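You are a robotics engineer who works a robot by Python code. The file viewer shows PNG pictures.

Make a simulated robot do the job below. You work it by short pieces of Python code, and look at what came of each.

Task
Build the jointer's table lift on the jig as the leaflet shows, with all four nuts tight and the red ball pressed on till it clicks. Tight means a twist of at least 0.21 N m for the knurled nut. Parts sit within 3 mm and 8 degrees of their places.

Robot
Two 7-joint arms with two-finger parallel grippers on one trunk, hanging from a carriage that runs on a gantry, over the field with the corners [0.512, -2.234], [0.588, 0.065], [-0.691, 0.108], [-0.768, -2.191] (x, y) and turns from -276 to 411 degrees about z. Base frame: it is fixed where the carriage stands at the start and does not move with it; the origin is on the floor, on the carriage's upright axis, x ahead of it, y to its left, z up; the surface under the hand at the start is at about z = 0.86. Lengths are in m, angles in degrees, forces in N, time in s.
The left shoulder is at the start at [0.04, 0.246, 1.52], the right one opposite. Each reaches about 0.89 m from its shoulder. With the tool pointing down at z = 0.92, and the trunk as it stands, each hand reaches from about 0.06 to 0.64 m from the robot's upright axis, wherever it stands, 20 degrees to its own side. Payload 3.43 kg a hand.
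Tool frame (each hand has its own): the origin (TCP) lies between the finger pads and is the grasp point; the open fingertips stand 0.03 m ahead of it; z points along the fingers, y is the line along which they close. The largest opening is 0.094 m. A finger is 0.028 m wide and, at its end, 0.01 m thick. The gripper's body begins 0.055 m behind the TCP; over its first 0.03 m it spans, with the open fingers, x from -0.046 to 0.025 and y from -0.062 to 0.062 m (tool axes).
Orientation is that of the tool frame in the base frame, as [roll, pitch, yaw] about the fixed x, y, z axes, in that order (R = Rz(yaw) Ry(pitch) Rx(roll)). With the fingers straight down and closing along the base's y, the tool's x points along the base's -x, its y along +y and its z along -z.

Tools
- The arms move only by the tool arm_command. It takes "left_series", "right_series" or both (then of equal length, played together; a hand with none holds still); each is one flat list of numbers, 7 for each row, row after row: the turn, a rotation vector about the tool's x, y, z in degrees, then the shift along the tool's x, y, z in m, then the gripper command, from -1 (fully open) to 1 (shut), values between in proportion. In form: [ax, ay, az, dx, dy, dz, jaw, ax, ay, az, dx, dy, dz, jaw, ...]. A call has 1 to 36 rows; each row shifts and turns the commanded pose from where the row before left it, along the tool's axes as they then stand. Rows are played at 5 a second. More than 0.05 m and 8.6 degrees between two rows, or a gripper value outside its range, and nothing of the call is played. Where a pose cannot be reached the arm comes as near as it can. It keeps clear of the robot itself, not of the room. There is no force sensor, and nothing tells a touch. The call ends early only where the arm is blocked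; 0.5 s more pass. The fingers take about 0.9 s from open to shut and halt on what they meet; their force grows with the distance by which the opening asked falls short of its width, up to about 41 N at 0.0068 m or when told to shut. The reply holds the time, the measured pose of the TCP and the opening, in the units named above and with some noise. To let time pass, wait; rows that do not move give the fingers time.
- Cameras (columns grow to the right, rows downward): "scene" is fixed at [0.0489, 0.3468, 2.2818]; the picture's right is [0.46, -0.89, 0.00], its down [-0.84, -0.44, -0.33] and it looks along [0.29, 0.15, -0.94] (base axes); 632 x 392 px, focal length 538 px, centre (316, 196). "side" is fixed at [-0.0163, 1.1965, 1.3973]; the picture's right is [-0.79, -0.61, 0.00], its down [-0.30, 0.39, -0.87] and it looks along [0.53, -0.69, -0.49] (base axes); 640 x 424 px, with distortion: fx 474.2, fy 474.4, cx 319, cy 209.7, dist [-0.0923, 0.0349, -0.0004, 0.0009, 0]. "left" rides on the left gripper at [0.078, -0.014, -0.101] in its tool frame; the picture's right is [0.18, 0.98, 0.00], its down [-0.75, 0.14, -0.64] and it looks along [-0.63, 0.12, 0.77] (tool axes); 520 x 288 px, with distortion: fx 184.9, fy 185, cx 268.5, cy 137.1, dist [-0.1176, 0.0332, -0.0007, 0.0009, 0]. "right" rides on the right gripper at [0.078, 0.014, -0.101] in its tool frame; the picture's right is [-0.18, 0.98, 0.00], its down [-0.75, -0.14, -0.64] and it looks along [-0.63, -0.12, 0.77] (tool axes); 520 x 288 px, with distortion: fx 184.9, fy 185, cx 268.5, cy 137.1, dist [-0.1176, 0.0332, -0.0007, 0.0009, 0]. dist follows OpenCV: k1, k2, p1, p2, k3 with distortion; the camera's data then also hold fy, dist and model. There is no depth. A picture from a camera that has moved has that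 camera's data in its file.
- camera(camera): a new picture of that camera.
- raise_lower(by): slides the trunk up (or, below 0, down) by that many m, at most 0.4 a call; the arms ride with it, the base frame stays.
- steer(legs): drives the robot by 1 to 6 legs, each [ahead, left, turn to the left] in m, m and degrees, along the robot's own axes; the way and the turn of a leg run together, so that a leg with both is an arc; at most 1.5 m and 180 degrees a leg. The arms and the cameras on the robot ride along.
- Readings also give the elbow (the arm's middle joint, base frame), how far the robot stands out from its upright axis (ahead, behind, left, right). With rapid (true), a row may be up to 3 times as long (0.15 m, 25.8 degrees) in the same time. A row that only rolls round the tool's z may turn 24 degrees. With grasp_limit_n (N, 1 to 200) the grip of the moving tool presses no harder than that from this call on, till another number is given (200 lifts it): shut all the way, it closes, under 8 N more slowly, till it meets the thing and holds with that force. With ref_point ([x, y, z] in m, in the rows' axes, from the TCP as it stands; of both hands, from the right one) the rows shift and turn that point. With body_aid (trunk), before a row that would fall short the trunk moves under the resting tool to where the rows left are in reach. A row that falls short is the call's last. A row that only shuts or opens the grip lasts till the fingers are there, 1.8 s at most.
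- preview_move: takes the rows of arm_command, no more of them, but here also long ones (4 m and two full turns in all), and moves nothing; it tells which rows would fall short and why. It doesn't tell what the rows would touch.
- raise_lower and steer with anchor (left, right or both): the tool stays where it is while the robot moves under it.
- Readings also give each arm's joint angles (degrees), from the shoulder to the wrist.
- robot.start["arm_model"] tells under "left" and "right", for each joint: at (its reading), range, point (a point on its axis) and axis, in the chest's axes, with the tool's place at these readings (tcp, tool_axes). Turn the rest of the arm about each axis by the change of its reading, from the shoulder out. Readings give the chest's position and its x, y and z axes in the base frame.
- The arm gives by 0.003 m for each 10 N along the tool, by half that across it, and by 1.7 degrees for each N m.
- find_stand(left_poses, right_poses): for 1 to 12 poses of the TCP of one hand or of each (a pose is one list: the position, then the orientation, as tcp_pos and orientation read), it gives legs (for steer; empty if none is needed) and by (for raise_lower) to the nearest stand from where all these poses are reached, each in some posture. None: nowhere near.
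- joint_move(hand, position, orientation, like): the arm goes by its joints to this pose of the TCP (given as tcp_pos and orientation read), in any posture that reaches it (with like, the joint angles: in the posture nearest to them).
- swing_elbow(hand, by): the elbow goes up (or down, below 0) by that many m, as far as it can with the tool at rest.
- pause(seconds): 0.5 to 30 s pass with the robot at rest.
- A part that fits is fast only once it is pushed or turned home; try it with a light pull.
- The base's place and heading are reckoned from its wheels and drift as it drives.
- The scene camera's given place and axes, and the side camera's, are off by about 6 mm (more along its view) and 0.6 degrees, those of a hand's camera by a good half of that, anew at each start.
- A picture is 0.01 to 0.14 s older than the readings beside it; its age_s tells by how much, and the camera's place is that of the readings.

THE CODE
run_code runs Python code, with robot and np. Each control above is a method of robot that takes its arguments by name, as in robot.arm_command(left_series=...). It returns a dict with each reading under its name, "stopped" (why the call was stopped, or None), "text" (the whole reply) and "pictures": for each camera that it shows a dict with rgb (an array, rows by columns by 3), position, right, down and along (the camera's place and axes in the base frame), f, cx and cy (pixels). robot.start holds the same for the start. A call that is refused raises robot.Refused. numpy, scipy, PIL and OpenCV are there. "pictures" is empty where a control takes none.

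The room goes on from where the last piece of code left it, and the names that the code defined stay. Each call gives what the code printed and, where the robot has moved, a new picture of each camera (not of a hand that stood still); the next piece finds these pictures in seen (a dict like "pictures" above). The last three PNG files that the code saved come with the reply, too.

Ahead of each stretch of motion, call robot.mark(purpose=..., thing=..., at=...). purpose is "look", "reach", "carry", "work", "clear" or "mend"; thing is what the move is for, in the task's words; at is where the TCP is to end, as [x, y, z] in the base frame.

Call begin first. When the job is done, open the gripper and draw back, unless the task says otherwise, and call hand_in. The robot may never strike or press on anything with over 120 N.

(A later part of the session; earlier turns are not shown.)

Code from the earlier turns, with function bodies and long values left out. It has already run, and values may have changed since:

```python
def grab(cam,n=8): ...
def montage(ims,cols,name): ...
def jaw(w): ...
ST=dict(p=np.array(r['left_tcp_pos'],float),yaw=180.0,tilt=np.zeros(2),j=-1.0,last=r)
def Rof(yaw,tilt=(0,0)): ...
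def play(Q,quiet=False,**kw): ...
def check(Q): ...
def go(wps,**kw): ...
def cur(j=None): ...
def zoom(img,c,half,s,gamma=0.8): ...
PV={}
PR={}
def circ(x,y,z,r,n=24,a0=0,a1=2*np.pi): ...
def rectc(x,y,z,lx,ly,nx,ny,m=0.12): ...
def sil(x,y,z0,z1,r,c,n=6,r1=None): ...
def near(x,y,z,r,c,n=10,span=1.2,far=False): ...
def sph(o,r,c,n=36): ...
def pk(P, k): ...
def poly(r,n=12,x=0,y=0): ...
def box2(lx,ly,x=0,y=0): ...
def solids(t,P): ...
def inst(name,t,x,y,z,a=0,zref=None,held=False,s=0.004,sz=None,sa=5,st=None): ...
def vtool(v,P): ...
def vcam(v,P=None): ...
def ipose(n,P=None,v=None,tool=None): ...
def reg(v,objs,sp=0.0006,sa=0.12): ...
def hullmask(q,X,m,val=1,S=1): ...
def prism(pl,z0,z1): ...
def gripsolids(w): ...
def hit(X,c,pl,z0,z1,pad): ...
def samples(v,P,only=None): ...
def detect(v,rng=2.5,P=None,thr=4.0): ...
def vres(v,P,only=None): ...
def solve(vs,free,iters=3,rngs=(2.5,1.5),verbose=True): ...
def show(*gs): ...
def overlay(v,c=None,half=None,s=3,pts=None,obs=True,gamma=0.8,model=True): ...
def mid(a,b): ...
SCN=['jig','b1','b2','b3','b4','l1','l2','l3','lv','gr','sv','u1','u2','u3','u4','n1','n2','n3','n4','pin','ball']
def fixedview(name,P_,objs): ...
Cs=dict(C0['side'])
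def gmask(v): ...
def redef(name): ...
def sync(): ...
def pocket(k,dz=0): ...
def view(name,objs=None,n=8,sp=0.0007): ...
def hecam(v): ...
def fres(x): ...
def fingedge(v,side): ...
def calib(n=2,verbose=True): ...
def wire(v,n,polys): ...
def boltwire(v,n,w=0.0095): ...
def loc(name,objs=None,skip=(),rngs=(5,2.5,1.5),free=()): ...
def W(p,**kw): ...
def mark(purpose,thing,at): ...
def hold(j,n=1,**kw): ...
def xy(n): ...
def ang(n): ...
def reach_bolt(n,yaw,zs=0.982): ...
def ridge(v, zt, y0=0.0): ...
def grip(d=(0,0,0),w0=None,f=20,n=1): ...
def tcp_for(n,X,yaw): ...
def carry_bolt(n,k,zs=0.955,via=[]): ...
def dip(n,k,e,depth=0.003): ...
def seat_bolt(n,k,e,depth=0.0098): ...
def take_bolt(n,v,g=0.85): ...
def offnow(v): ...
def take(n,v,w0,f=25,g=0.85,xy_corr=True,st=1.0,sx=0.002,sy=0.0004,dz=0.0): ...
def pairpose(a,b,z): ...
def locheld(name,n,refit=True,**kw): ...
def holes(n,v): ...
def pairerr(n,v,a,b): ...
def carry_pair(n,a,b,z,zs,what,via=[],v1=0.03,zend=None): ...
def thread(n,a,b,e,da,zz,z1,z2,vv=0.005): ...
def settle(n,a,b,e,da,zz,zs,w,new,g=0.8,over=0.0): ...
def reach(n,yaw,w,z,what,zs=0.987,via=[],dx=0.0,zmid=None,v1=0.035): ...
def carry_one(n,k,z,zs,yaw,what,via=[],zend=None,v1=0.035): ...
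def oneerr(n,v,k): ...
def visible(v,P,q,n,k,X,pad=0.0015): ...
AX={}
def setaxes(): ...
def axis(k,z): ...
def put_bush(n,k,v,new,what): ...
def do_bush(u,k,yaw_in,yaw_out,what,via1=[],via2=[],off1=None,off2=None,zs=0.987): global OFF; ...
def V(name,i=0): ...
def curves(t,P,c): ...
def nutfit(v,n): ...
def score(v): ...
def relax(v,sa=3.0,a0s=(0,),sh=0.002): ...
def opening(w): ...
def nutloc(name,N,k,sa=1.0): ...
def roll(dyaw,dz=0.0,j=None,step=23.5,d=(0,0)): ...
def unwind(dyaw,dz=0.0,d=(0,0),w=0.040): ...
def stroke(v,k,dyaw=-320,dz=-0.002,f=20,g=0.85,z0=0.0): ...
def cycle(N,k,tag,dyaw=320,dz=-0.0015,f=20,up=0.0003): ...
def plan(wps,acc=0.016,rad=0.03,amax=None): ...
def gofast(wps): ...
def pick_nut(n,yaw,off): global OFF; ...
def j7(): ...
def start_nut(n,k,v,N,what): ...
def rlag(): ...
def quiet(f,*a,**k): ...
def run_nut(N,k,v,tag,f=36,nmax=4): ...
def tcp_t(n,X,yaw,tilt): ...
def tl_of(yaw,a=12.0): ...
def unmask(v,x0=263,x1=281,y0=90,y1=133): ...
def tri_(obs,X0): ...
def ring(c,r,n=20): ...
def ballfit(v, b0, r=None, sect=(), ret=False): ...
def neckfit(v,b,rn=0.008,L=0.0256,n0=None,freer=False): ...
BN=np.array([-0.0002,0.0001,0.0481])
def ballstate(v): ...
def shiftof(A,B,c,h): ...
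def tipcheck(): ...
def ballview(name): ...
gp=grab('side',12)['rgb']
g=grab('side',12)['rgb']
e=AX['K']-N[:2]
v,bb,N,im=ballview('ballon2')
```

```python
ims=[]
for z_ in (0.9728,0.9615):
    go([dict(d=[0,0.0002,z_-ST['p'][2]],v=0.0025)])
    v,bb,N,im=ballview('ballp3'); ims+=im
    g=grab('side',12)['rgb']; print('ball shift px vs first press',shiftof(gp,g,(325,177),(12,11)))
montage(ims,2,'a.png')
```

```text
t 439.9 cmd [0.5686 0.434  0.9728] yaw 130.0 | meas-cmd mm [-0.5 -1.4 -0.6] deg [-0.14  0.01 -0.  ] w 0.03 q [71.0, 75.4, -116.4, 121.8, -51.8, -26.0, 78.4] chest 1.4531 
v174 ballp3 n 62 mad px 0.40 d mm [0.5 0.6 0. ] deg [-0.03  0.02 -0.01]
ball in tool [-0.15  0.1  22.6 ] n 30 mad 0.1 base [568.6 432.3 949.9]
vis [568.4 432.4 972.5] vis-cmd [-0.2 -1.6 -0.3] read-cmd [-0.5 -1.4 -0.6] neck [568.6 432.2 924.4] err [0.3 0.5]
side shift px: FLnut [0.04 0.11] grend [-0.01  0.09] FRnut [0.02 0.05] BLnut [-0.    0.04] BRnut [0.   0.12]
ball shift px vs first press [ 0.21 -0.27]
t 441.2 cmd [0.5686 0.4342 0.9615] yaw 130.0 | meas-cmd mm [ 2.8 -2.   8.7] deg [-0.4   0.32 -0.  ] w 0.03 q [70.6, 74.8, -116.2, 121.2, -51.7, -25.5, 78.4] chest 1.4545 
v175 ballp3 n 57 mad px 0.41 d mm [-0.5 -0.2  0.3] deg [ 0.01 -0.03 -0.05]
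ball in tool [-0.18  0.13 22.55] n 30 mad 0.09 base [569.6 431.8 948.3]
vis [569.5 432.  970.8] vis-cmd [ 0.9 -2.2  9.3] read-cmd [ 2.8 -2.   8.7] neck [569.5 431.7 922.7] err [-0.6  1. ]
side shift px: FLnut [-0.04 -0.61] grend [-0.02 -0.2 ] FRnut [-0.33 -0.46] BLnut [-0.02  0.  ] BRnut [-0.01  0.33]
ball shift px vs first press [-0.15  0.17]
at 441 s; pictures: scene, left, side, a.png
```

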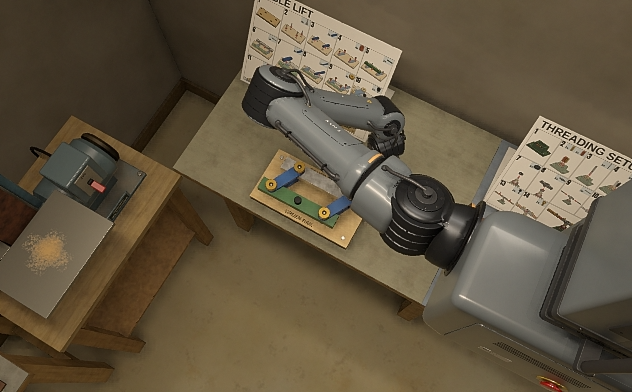

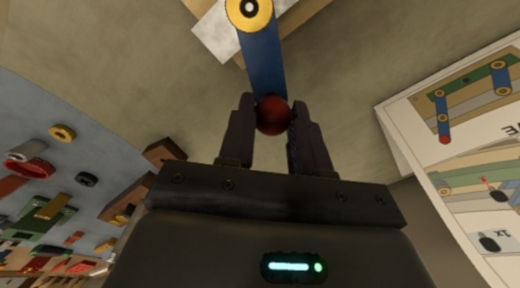

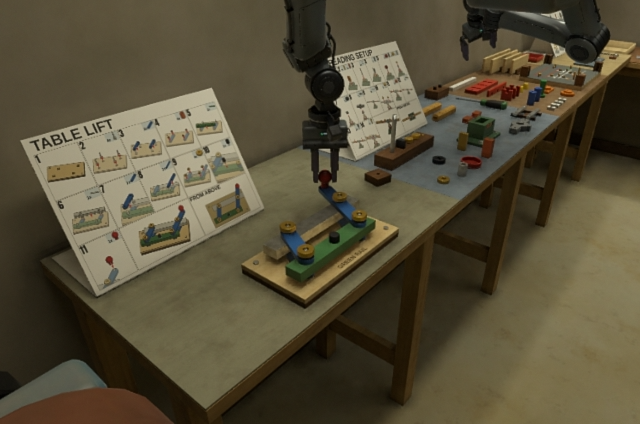

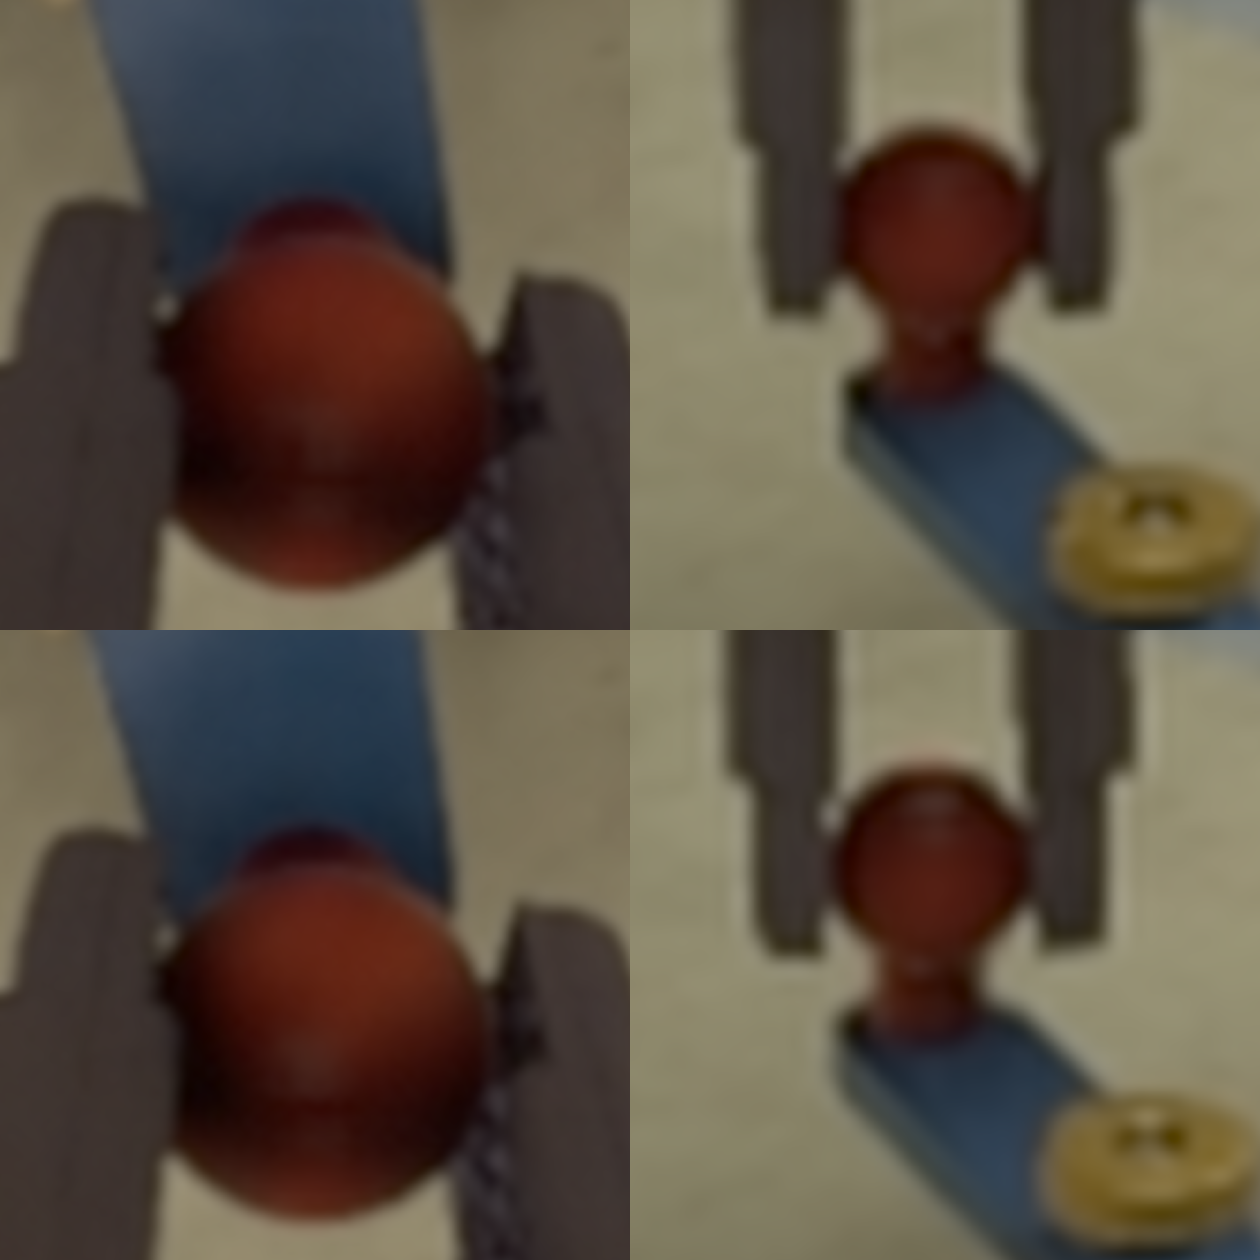

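```python
go([dict(p=np.array([0.5690,0.4338,0.9708]),v=0.004)])
hold(1,2,grasp_limit_n=2)
v,bb,N,im=ballview('ballrelax'); montage(im,2,'a.png'); print(v['w'])
g0=grab('side',16)['rgb']; print('ball shift px vs first press',shiftof(gp,g0,(325,177),(12,11)))
```

```text
t 442.0 cmd [0.569  0.4338 0.9708] yaw 130.0 | meas-cmd mm [ 0.  -1.4  1.8] deg [-0.1  -0.35  0.1 ] w 0.03 q [70.6, 75.5, -116.0, 122.0, -51.6, -26.4, 78.3] chest 1.4527 
t 442.9 cmd [0.569  0.4338 0.9708] yaw 130.0 | meas-cmd mm [-0.3 -2.4 -0.1] deg [ 0.29  0.12 -0.  ] w 0.0312 q [70.4, 74.8, -116.1, 121.6, -52.0, -26.6, 78.8] chest 1.4529 
v176 ballrelax n 58 mad px 0.43 d mm [ 1.2 -0.1 -0.1] deg [-0.02  0.   -0.03]
ball in tool [-0.15  0.08 20.72] n 30 mad 0.12 base [569.1 431.8 949.3]
vis [569.  431.8 970. ] vis-cmd [-0.  -2.  -0.8] read-cmd [-0.3 -2.4 -0.1] neck [569.1 431.9 921.9] err [-0.2  0.7]
side shift px: FLnut [-0.    0.03] grend [-0.    0.01] FRnut [0.01 0.01] BLnut [-0.1   0.11] BRnut [-0.05  0.09]
0.0312
ball shift px vs first press [-0.   -0.03]
at 443 s; pictures: scene, side, a.png
```

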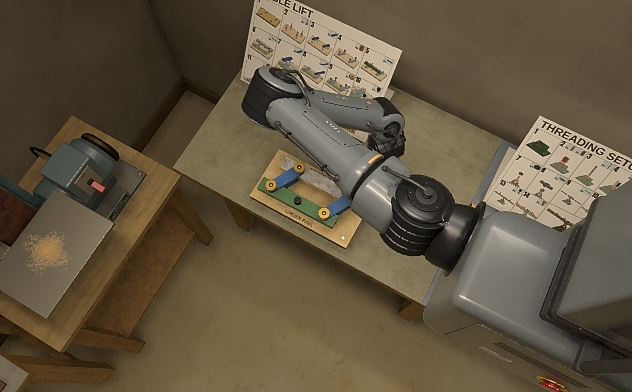

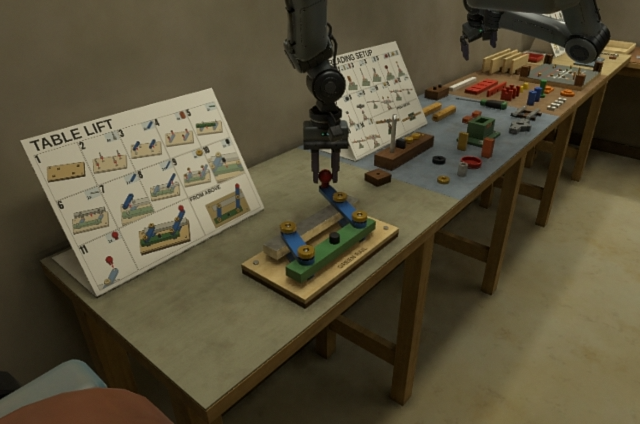

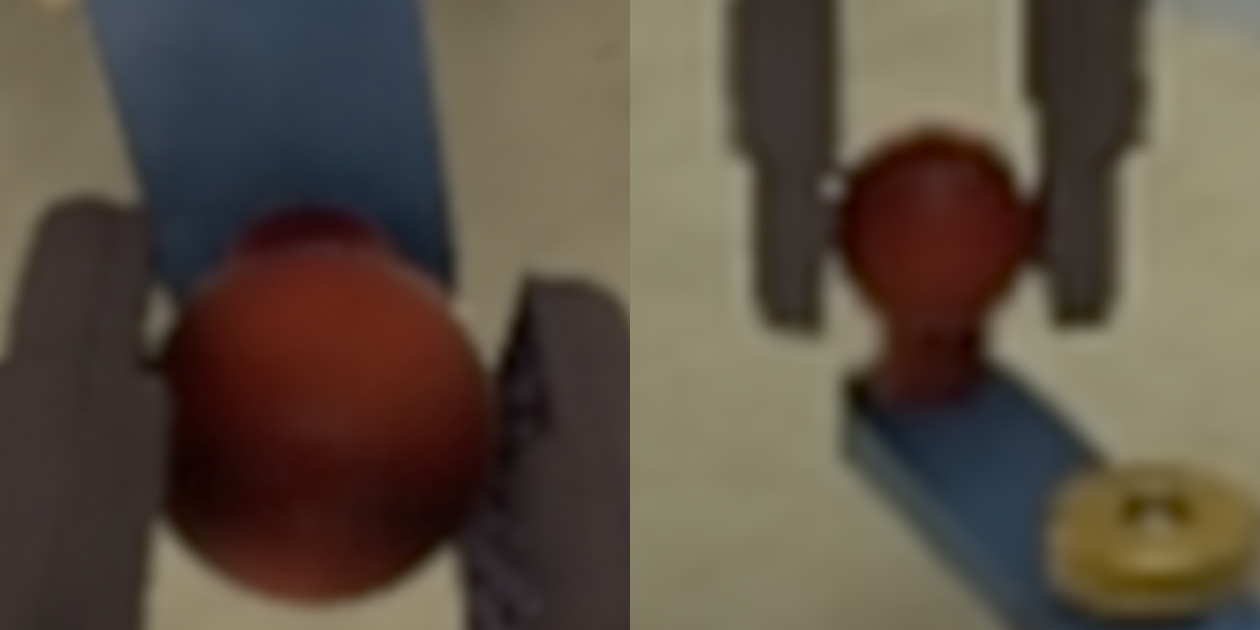

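```python
go([dict(d=[0,0,0.005],v=0.002)])
v,bb,N,im=ballview('ballpull2'); montage(im,2,'a.png'); print(v['w'])
g1=grab('side',16)['rgb']
def redc(img,c=(325,177),h=12):
    a=np.asarray(img,np.float32)[c[1]-h:c[1]+h+1,c[0]-h:c[0]+h+1]; f=np.clip(a[...,0]-1.25*a[...,1]-8,0,25); ys,xs=np.mgrid[:f.shape[0],:f.shape[1]]; return np.round([(f*xs).sum()/f.sum(),(f*ys).sum()/f.sum()],2)
print(redc(gp),redc(g0),redc(g1))
```

```text
t 443.9 cmd [0.569  0.4338 0.9758] yaw 130.0 | meas-cmd mm [-0.6 -2.2 -3.5] deg [0.15 0.13 0.  ] w 0.0312 q [70.6, 75.1, -115.8, 121.9, -52.5, -26.4, 78.9] chest 1.4529 
v177 ballpull2 n 63 mad px 0.37 d mm [ 0.4  0.5 -0.4] deg [-0.01 -0.   -0.05]
ball in tool [ 0.06  0.1  22.32] n 30 mad 0.1 base [568.7 432.4 950.2]
vis [568.7 432.2 972.5] vis-cmd [-0.3 -1.6 -3.3] read-cmd [-0.6 -2.2 -3.5] neck [568.8 432.3 924.4] err [0.1 0.3]
side shift px: FLnut [0.   0.08] grend [0.01 0.  ] FRnut [0.   0.04] BLnut [-0.01  0.14] BRnut [-0.01  0.19]
0.0312
[11.74 12.33] [11.97 12.03] [11.86 12.12]
at 444 s; pictures: scene, side, a.png
```

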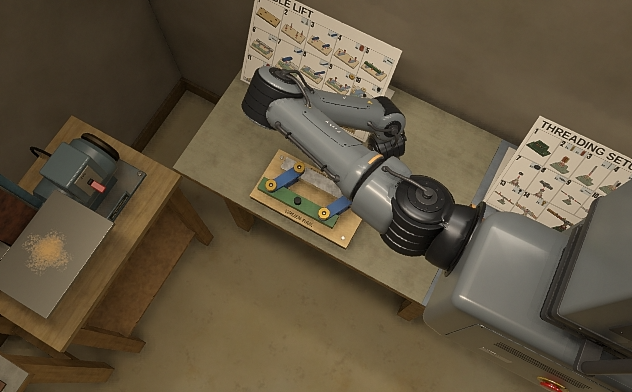

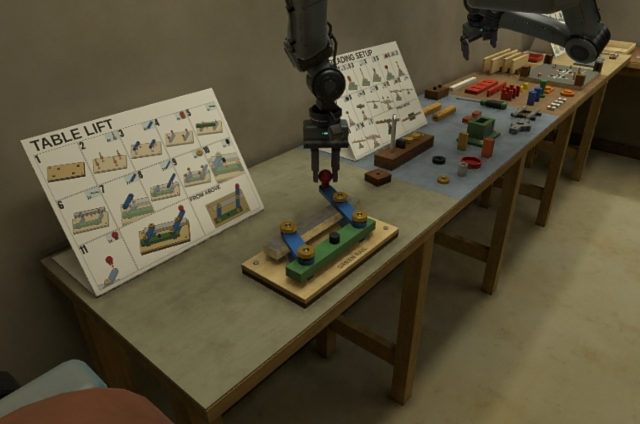

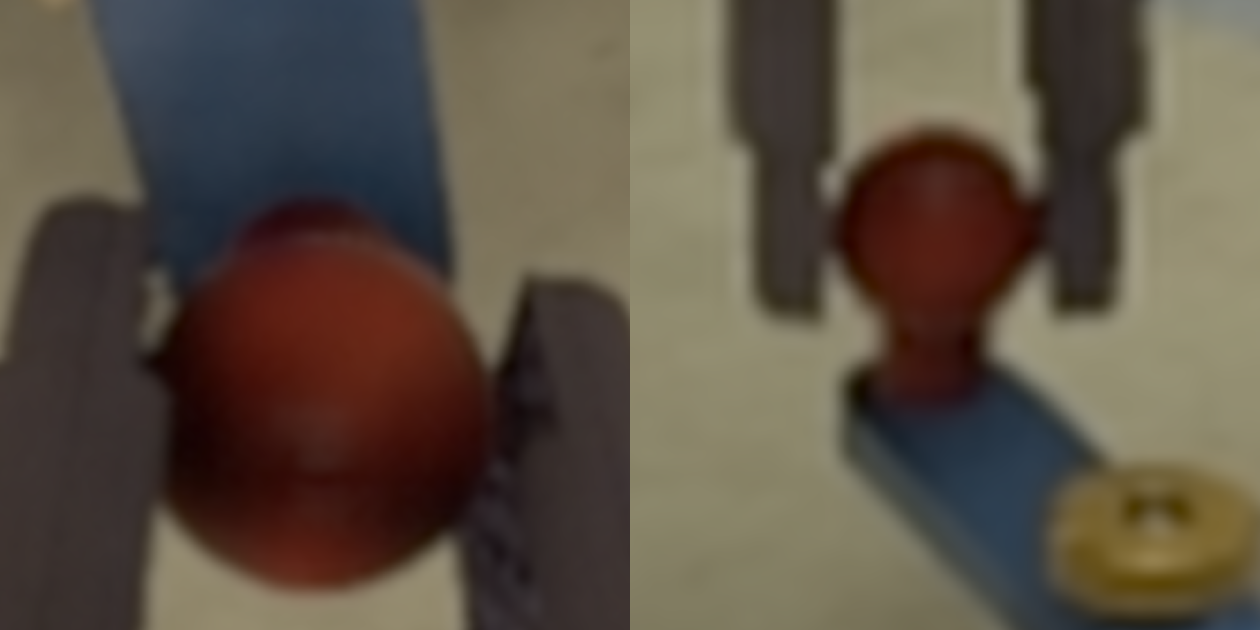

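```python
go([dict(d=[0,0,0.003],v=0.002)])
v,bb,N,im=ballview('ballpull3'); montage(im,2,'a.png'); print(v['w'])
g2=grab('side',16)['rgb']; print(redc(gp),redc(g0),redc(g1),redc(g2))
```

```text
t 444.7 cmd [0.569  0.4338 0.9788] yaw 130.0 | meas-cmd mm [ 0.6 -2.8 -2.9] deg [-0.01 -0.14  0.  ] w 0.0311 q [70.9, 75.7, -115.5, 122.3, -52.8, -26.1, 78.8] chest 1.4529 
v178 ballpull3 n 63 mad px 0.42 d mm [ 0.3  1.  -0.4] deg [ 0.    0.01 -0.03]
ball in tool [-0.27  0.14 25.71] n 30 mad 0.09 base [568.7 432.4 950. ]
vis [568.5 432.5 975.7] vis-cmd [-0.5 -1.3 -3.1] read-cmd [ 0.6 -2.8 -2.9] neck [568.7 432.4 927.6] err [0.2 0.2]
side shift px: FLnut [0.05 0.09] grend [0.   0.01] FRnut [-0.01  0.09] BLnut [-0.    0.03] BRnut [-0.    0.01]
0.0311
[11.74 12.33] [11.97 12.03] [11.86 12.12] [11.9  11.96]
at 445 s; pictures: scene, left, side, a.png
```

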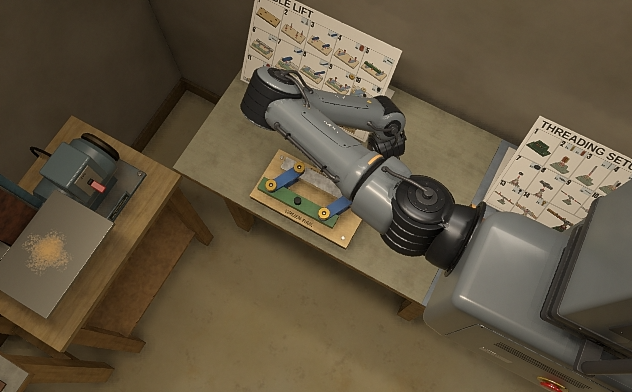

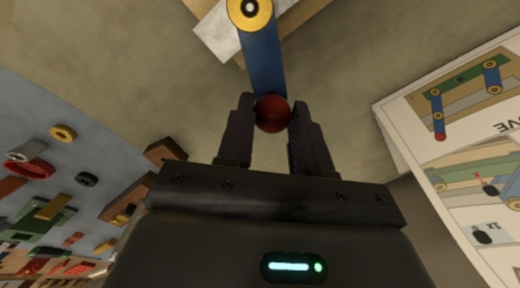

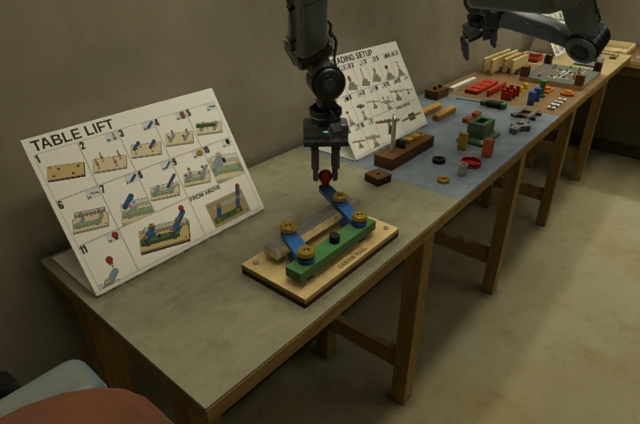

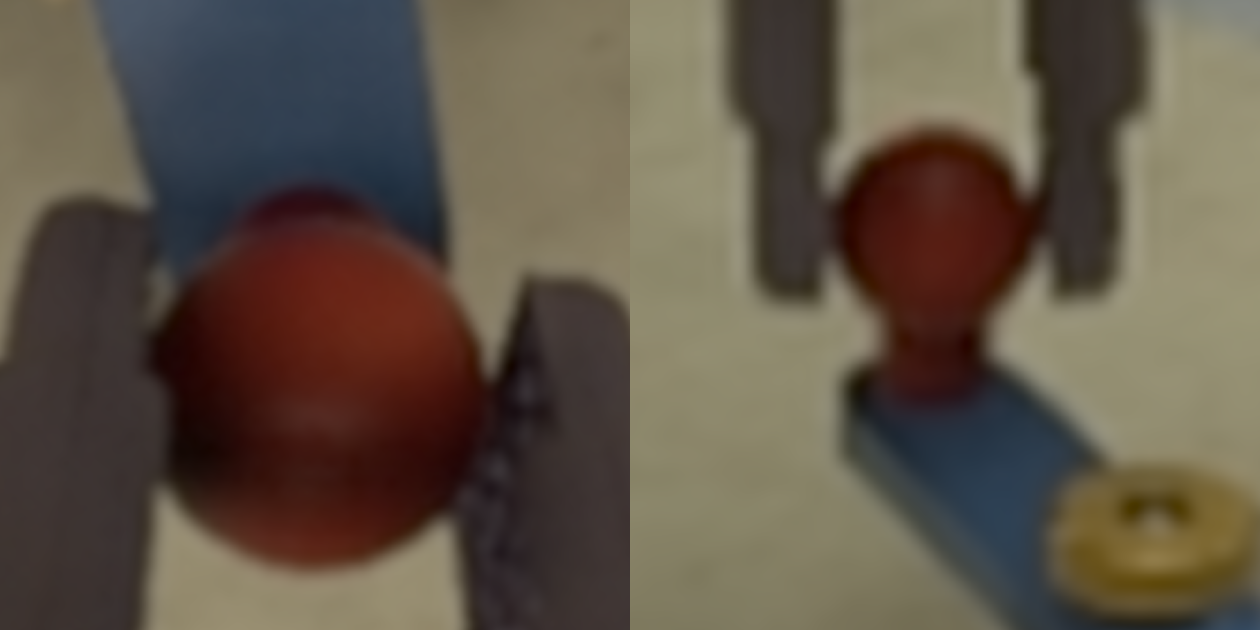

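```python
wps=[dict(z=1.02,v=0.03,r=0.02,j=-0.7),dict(p=np.array([0.60,0.40,1.10]),j=-1,v=0.04)]
mark('clear','red ball',[0.60,0.40,1.10])
Q=np.vstack([cur(jaw(0.05))[None]]); ST_=dict(ST); ST['j']=jaw(0.05); Q2=plan(wps); ST['j']=ST_['j']
Q=np.vstack([Q,Q,Q2]); t=check(Q); print(t); assert 'short' not in t
play(Q,grasp_limit_n=200)
gs=tipcheck(); print(redc(gs['rgb'])); zoom(gs['rgb'],(325,228),(85,70),7).save('a.png')
gc=grab('scene',12); zoom(gc['rgb'],(315,195),(80,60),7).save('b.png')
```

```text
every row is in reach
t 447.3 cmd [0.6 0.4 1.1] yaw 130.0 | meas-cmd mm [-2.2  0.6 -1.9] deg [-0.02 -0.28  0.  ] w 0.092 q [89.5, 75.6, -109.2, 135.5, -75.8, -14.3, 98.2] chest 1.4485 
side shift px: FLnut [0.   0.11] grend [0.01 0.1 ] FRnut [-0.    0.01] BLnut [-0.03  0.04] BRnut [-0.04  0.1 ]
[11.78 11.15]
at 447 s; pictures: scene, left, side, a.png, b.png
```

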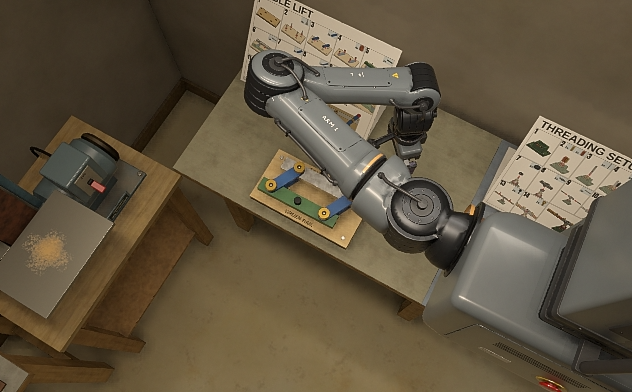

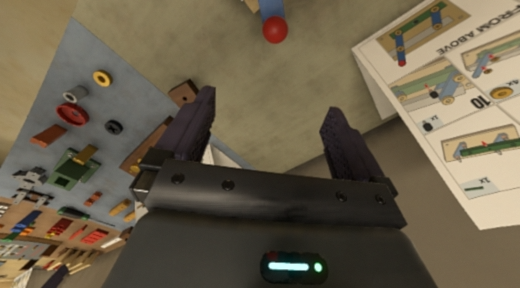

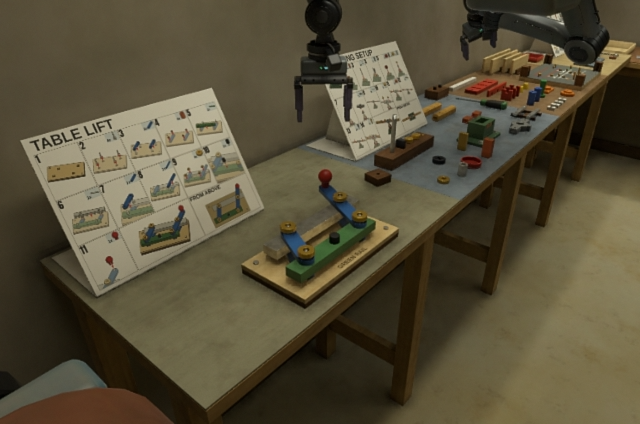

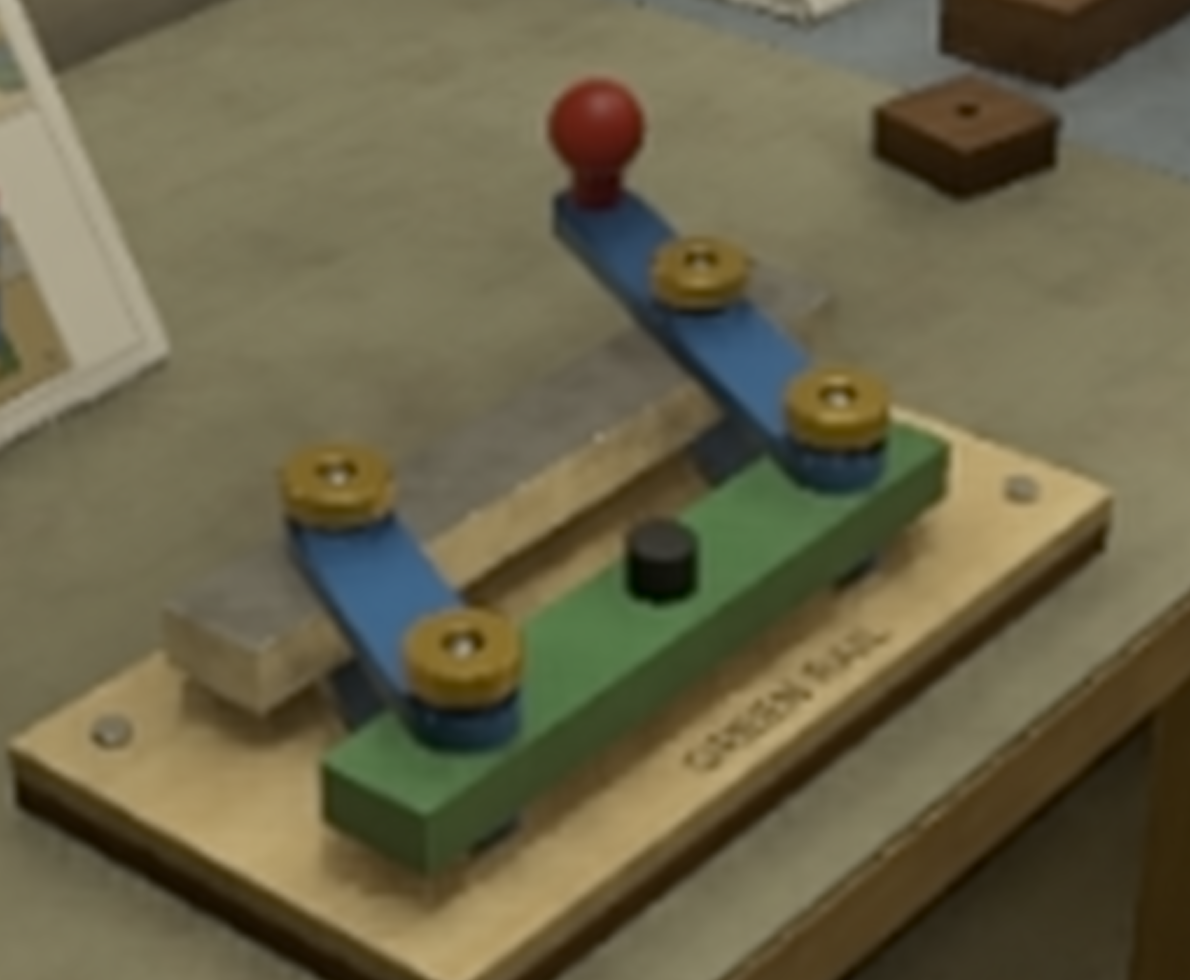

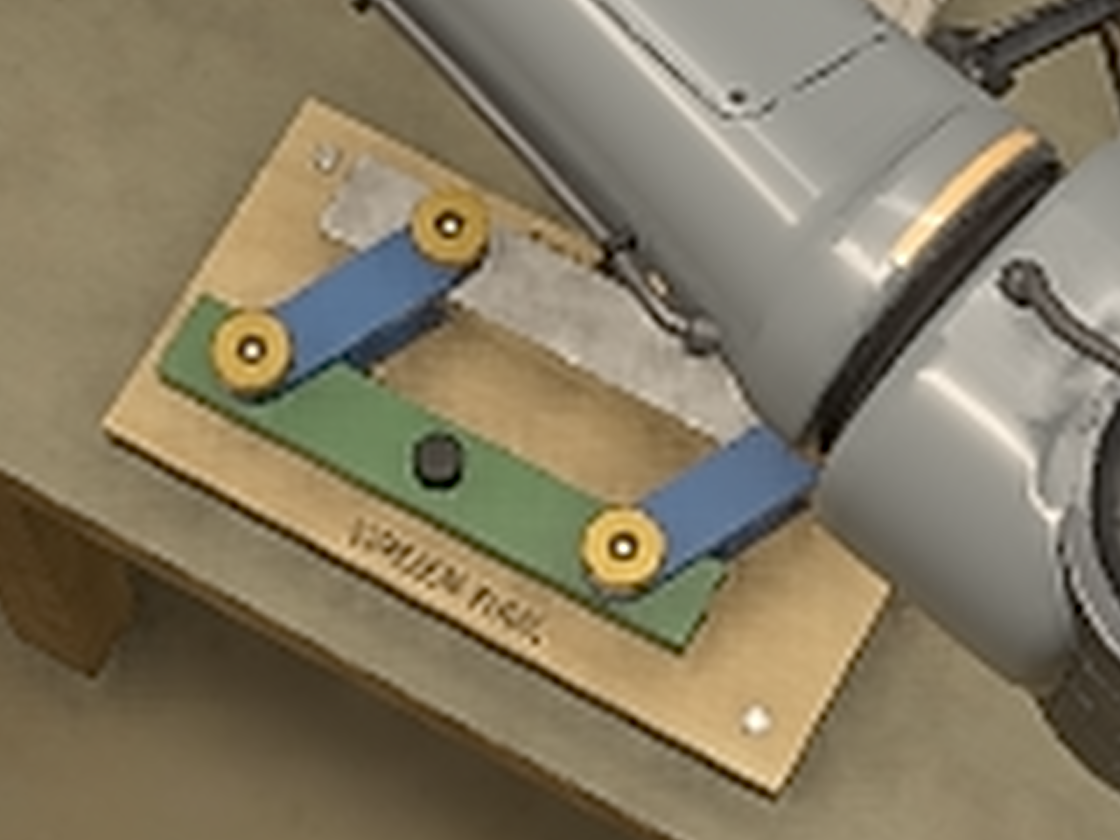

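```python
inst('BALL','ball',*AX['K'],0.949)
objs=[n for n in SCN]+['BALL']
gs=grab('side',16); fv=fixedview('side_fin',dict(Cs,rgb=gs['rgb']),objs)
vf=view('final',objs=objs); solve([vf],[vf['id']],iters=2,rngs=(3,2,1.5))
for n in ['BALL','PIN','NFL','NFR','NBL','NBR']:
    for c in 'xy': PR[n+'.'+c]=(PV[n+'.'+c],0.0006)
    PR[n+'.z']=(PV[n+'.z'],0.003)
solve([fv,vf],['BALL','PIN','NFL','NFR','NBL','NBR'],iters=2,rngs=(2,1.5))
for n in ['BALL','PIN','NFL','NFR','NBL','NBR']: show(n)
overlay(fv,(325,228),(85,70),7).save('a.png')
s0=robot.start['pictures']['side']['rgb']
montage([zoom(s0,(470,130),(170,110),3),zoom(gs['rgb'],(470,130),(170,110),3)],2,'b.png')
montage([zoom(x,(325,180),(18,18),16) for x in (gp,g2,gs['rgb'])],3,'c.png')
```

```text
v179 final n 43 mad px 0.14 d mm [ 0.4  1.2 -0.1] deg [ 0.04 -0.02 -0.  ]
side side_fin n 692 mad px 0.21 d mm [-3.4 -5.9 -0.9] deg [-0.02 -0.14  0.09]
v179 final n 43 mad px 0.10 d mm [ 0.4  1.2 -0.1] deg [ 0.04 -0.02 -0.  ]
BALL x=568.68(0.13) y=432.57(0.14) z=949.93(0.33)
PIN x=426.47(0.39) y=589.95(0.50) z=913.97(0.45)
NFL x=428.55(0.43) y=670.41(0.48) z=924.16(0.49)
NFR x=423.99(0.40) y=510.25(0.53) z=924.17(0.46)
NBL x=507.92(0.46) y=628.01(0.48) z=924.14(0.47)
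NBR x=502.00(0.44) y=467.65(0.52) z=924.60(0.44)
at 447 s; pictures: a.png, c.png
```

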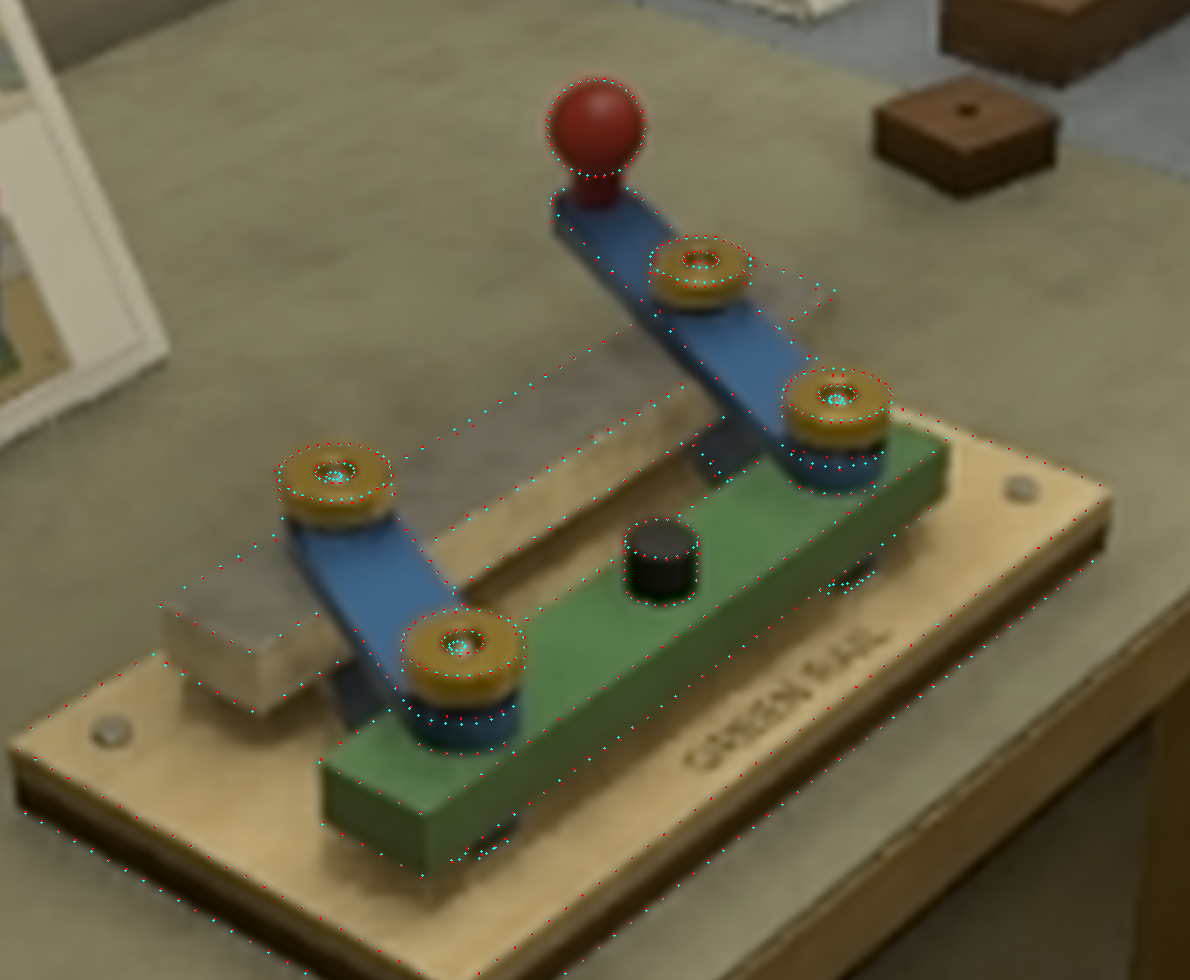

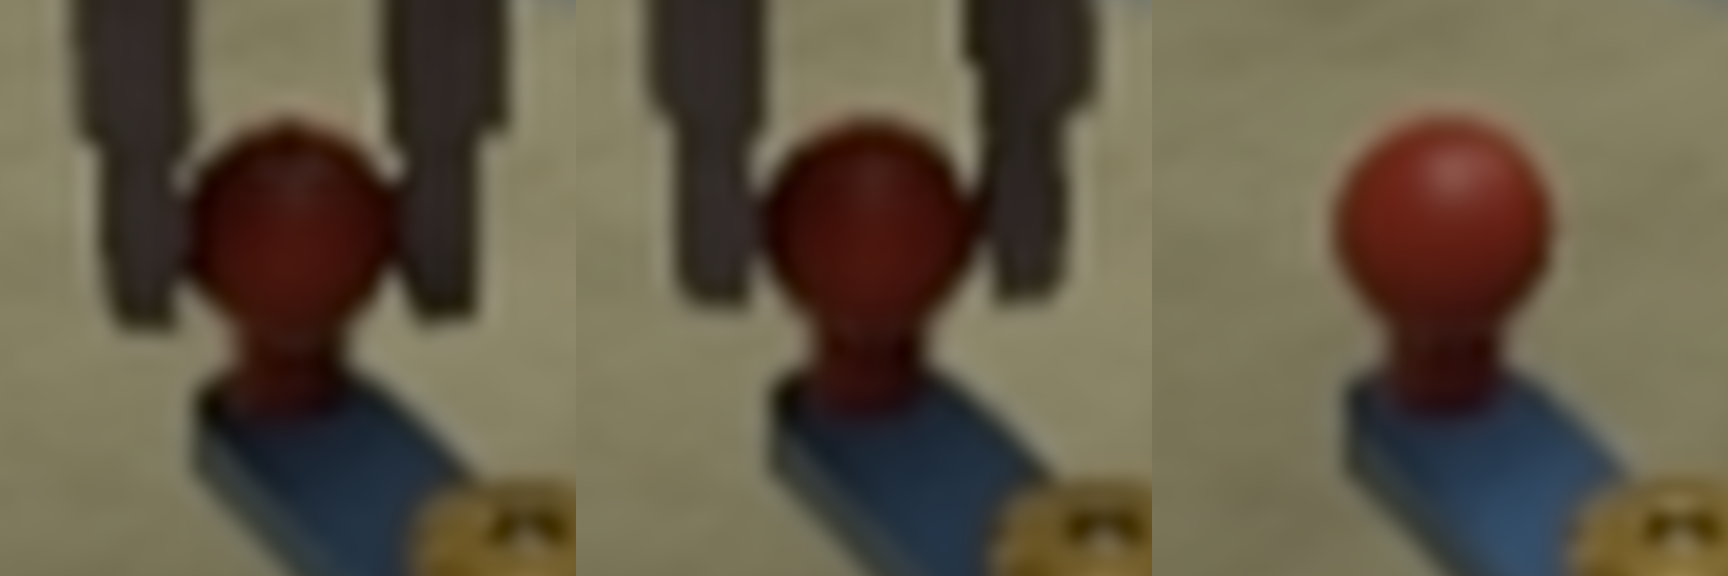

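```python
montage([zoom(s0,(320,190),(300,170),2),zoom(gs['rgb'],(320,190),(300,170),2)],1,'cmp1.png')
montage([zoom(s0,(490,130),(140,80),4),zoom(gs['rgb'],(490,130),(140,80),4)],1,'cmp2.png')
```

```text
at 447 s; pictures: cmp1.png, cmp2.png
```

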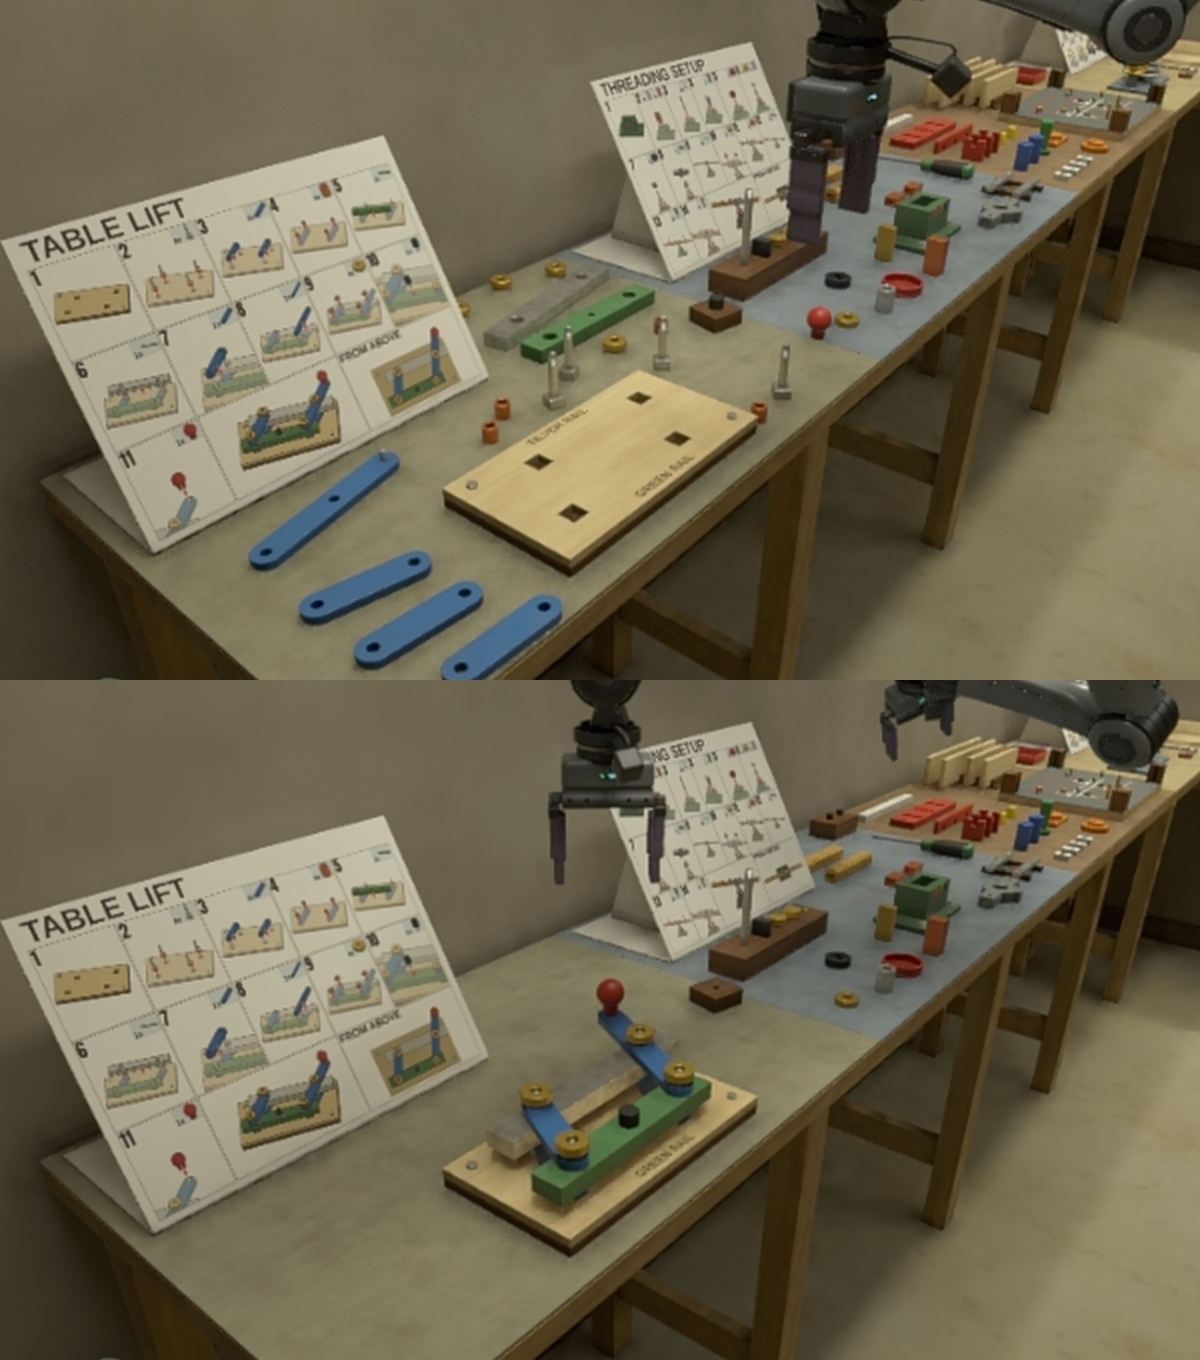

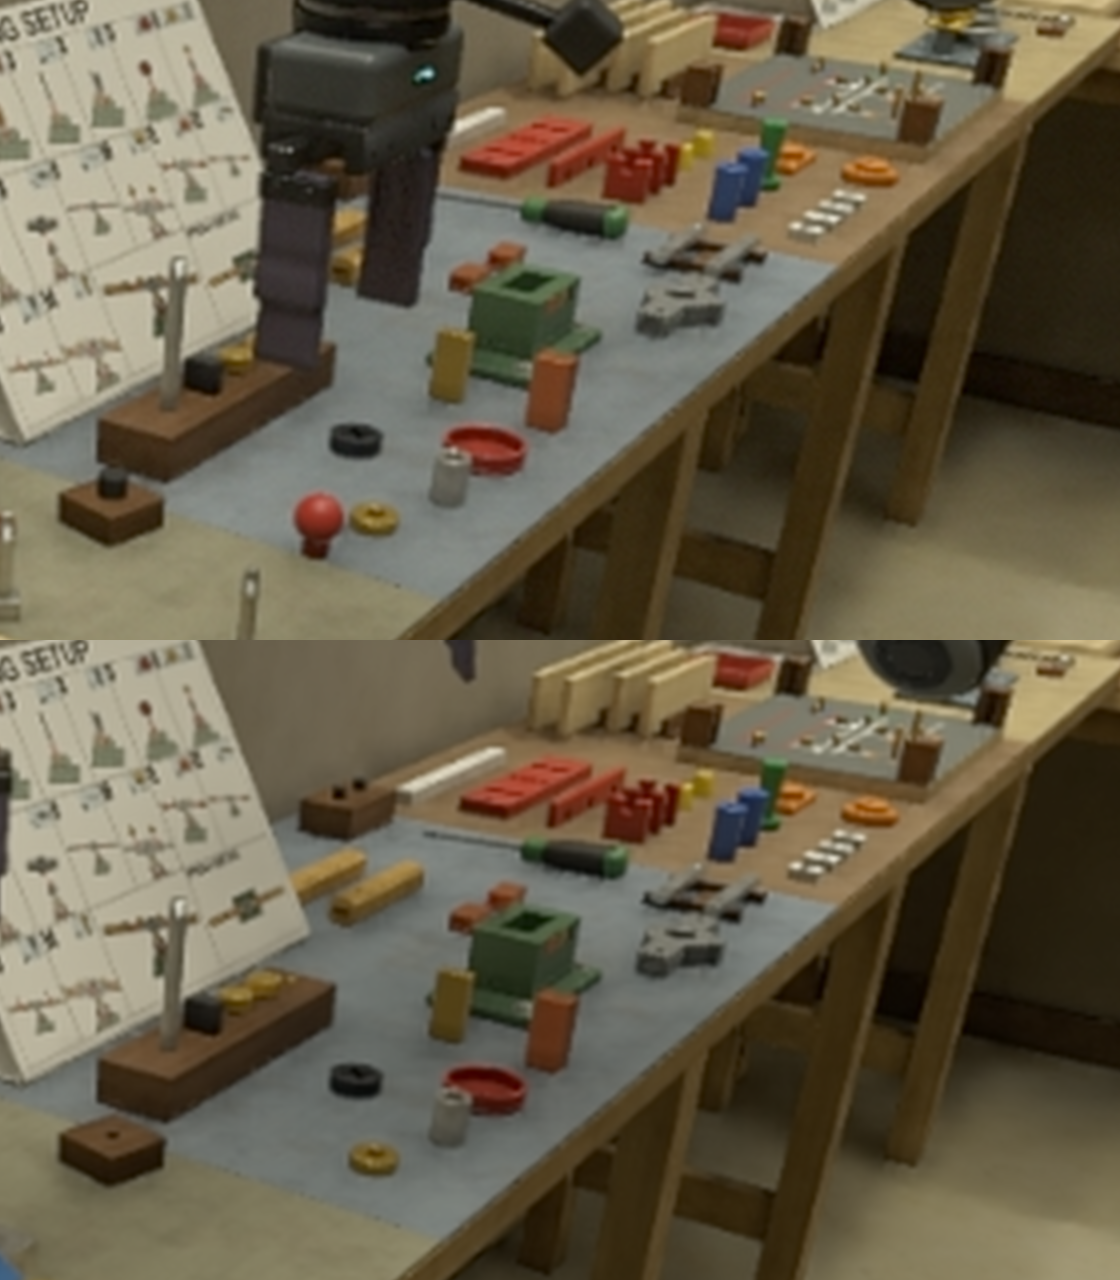

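Request:
hand_in()

```text
Handed in.
```

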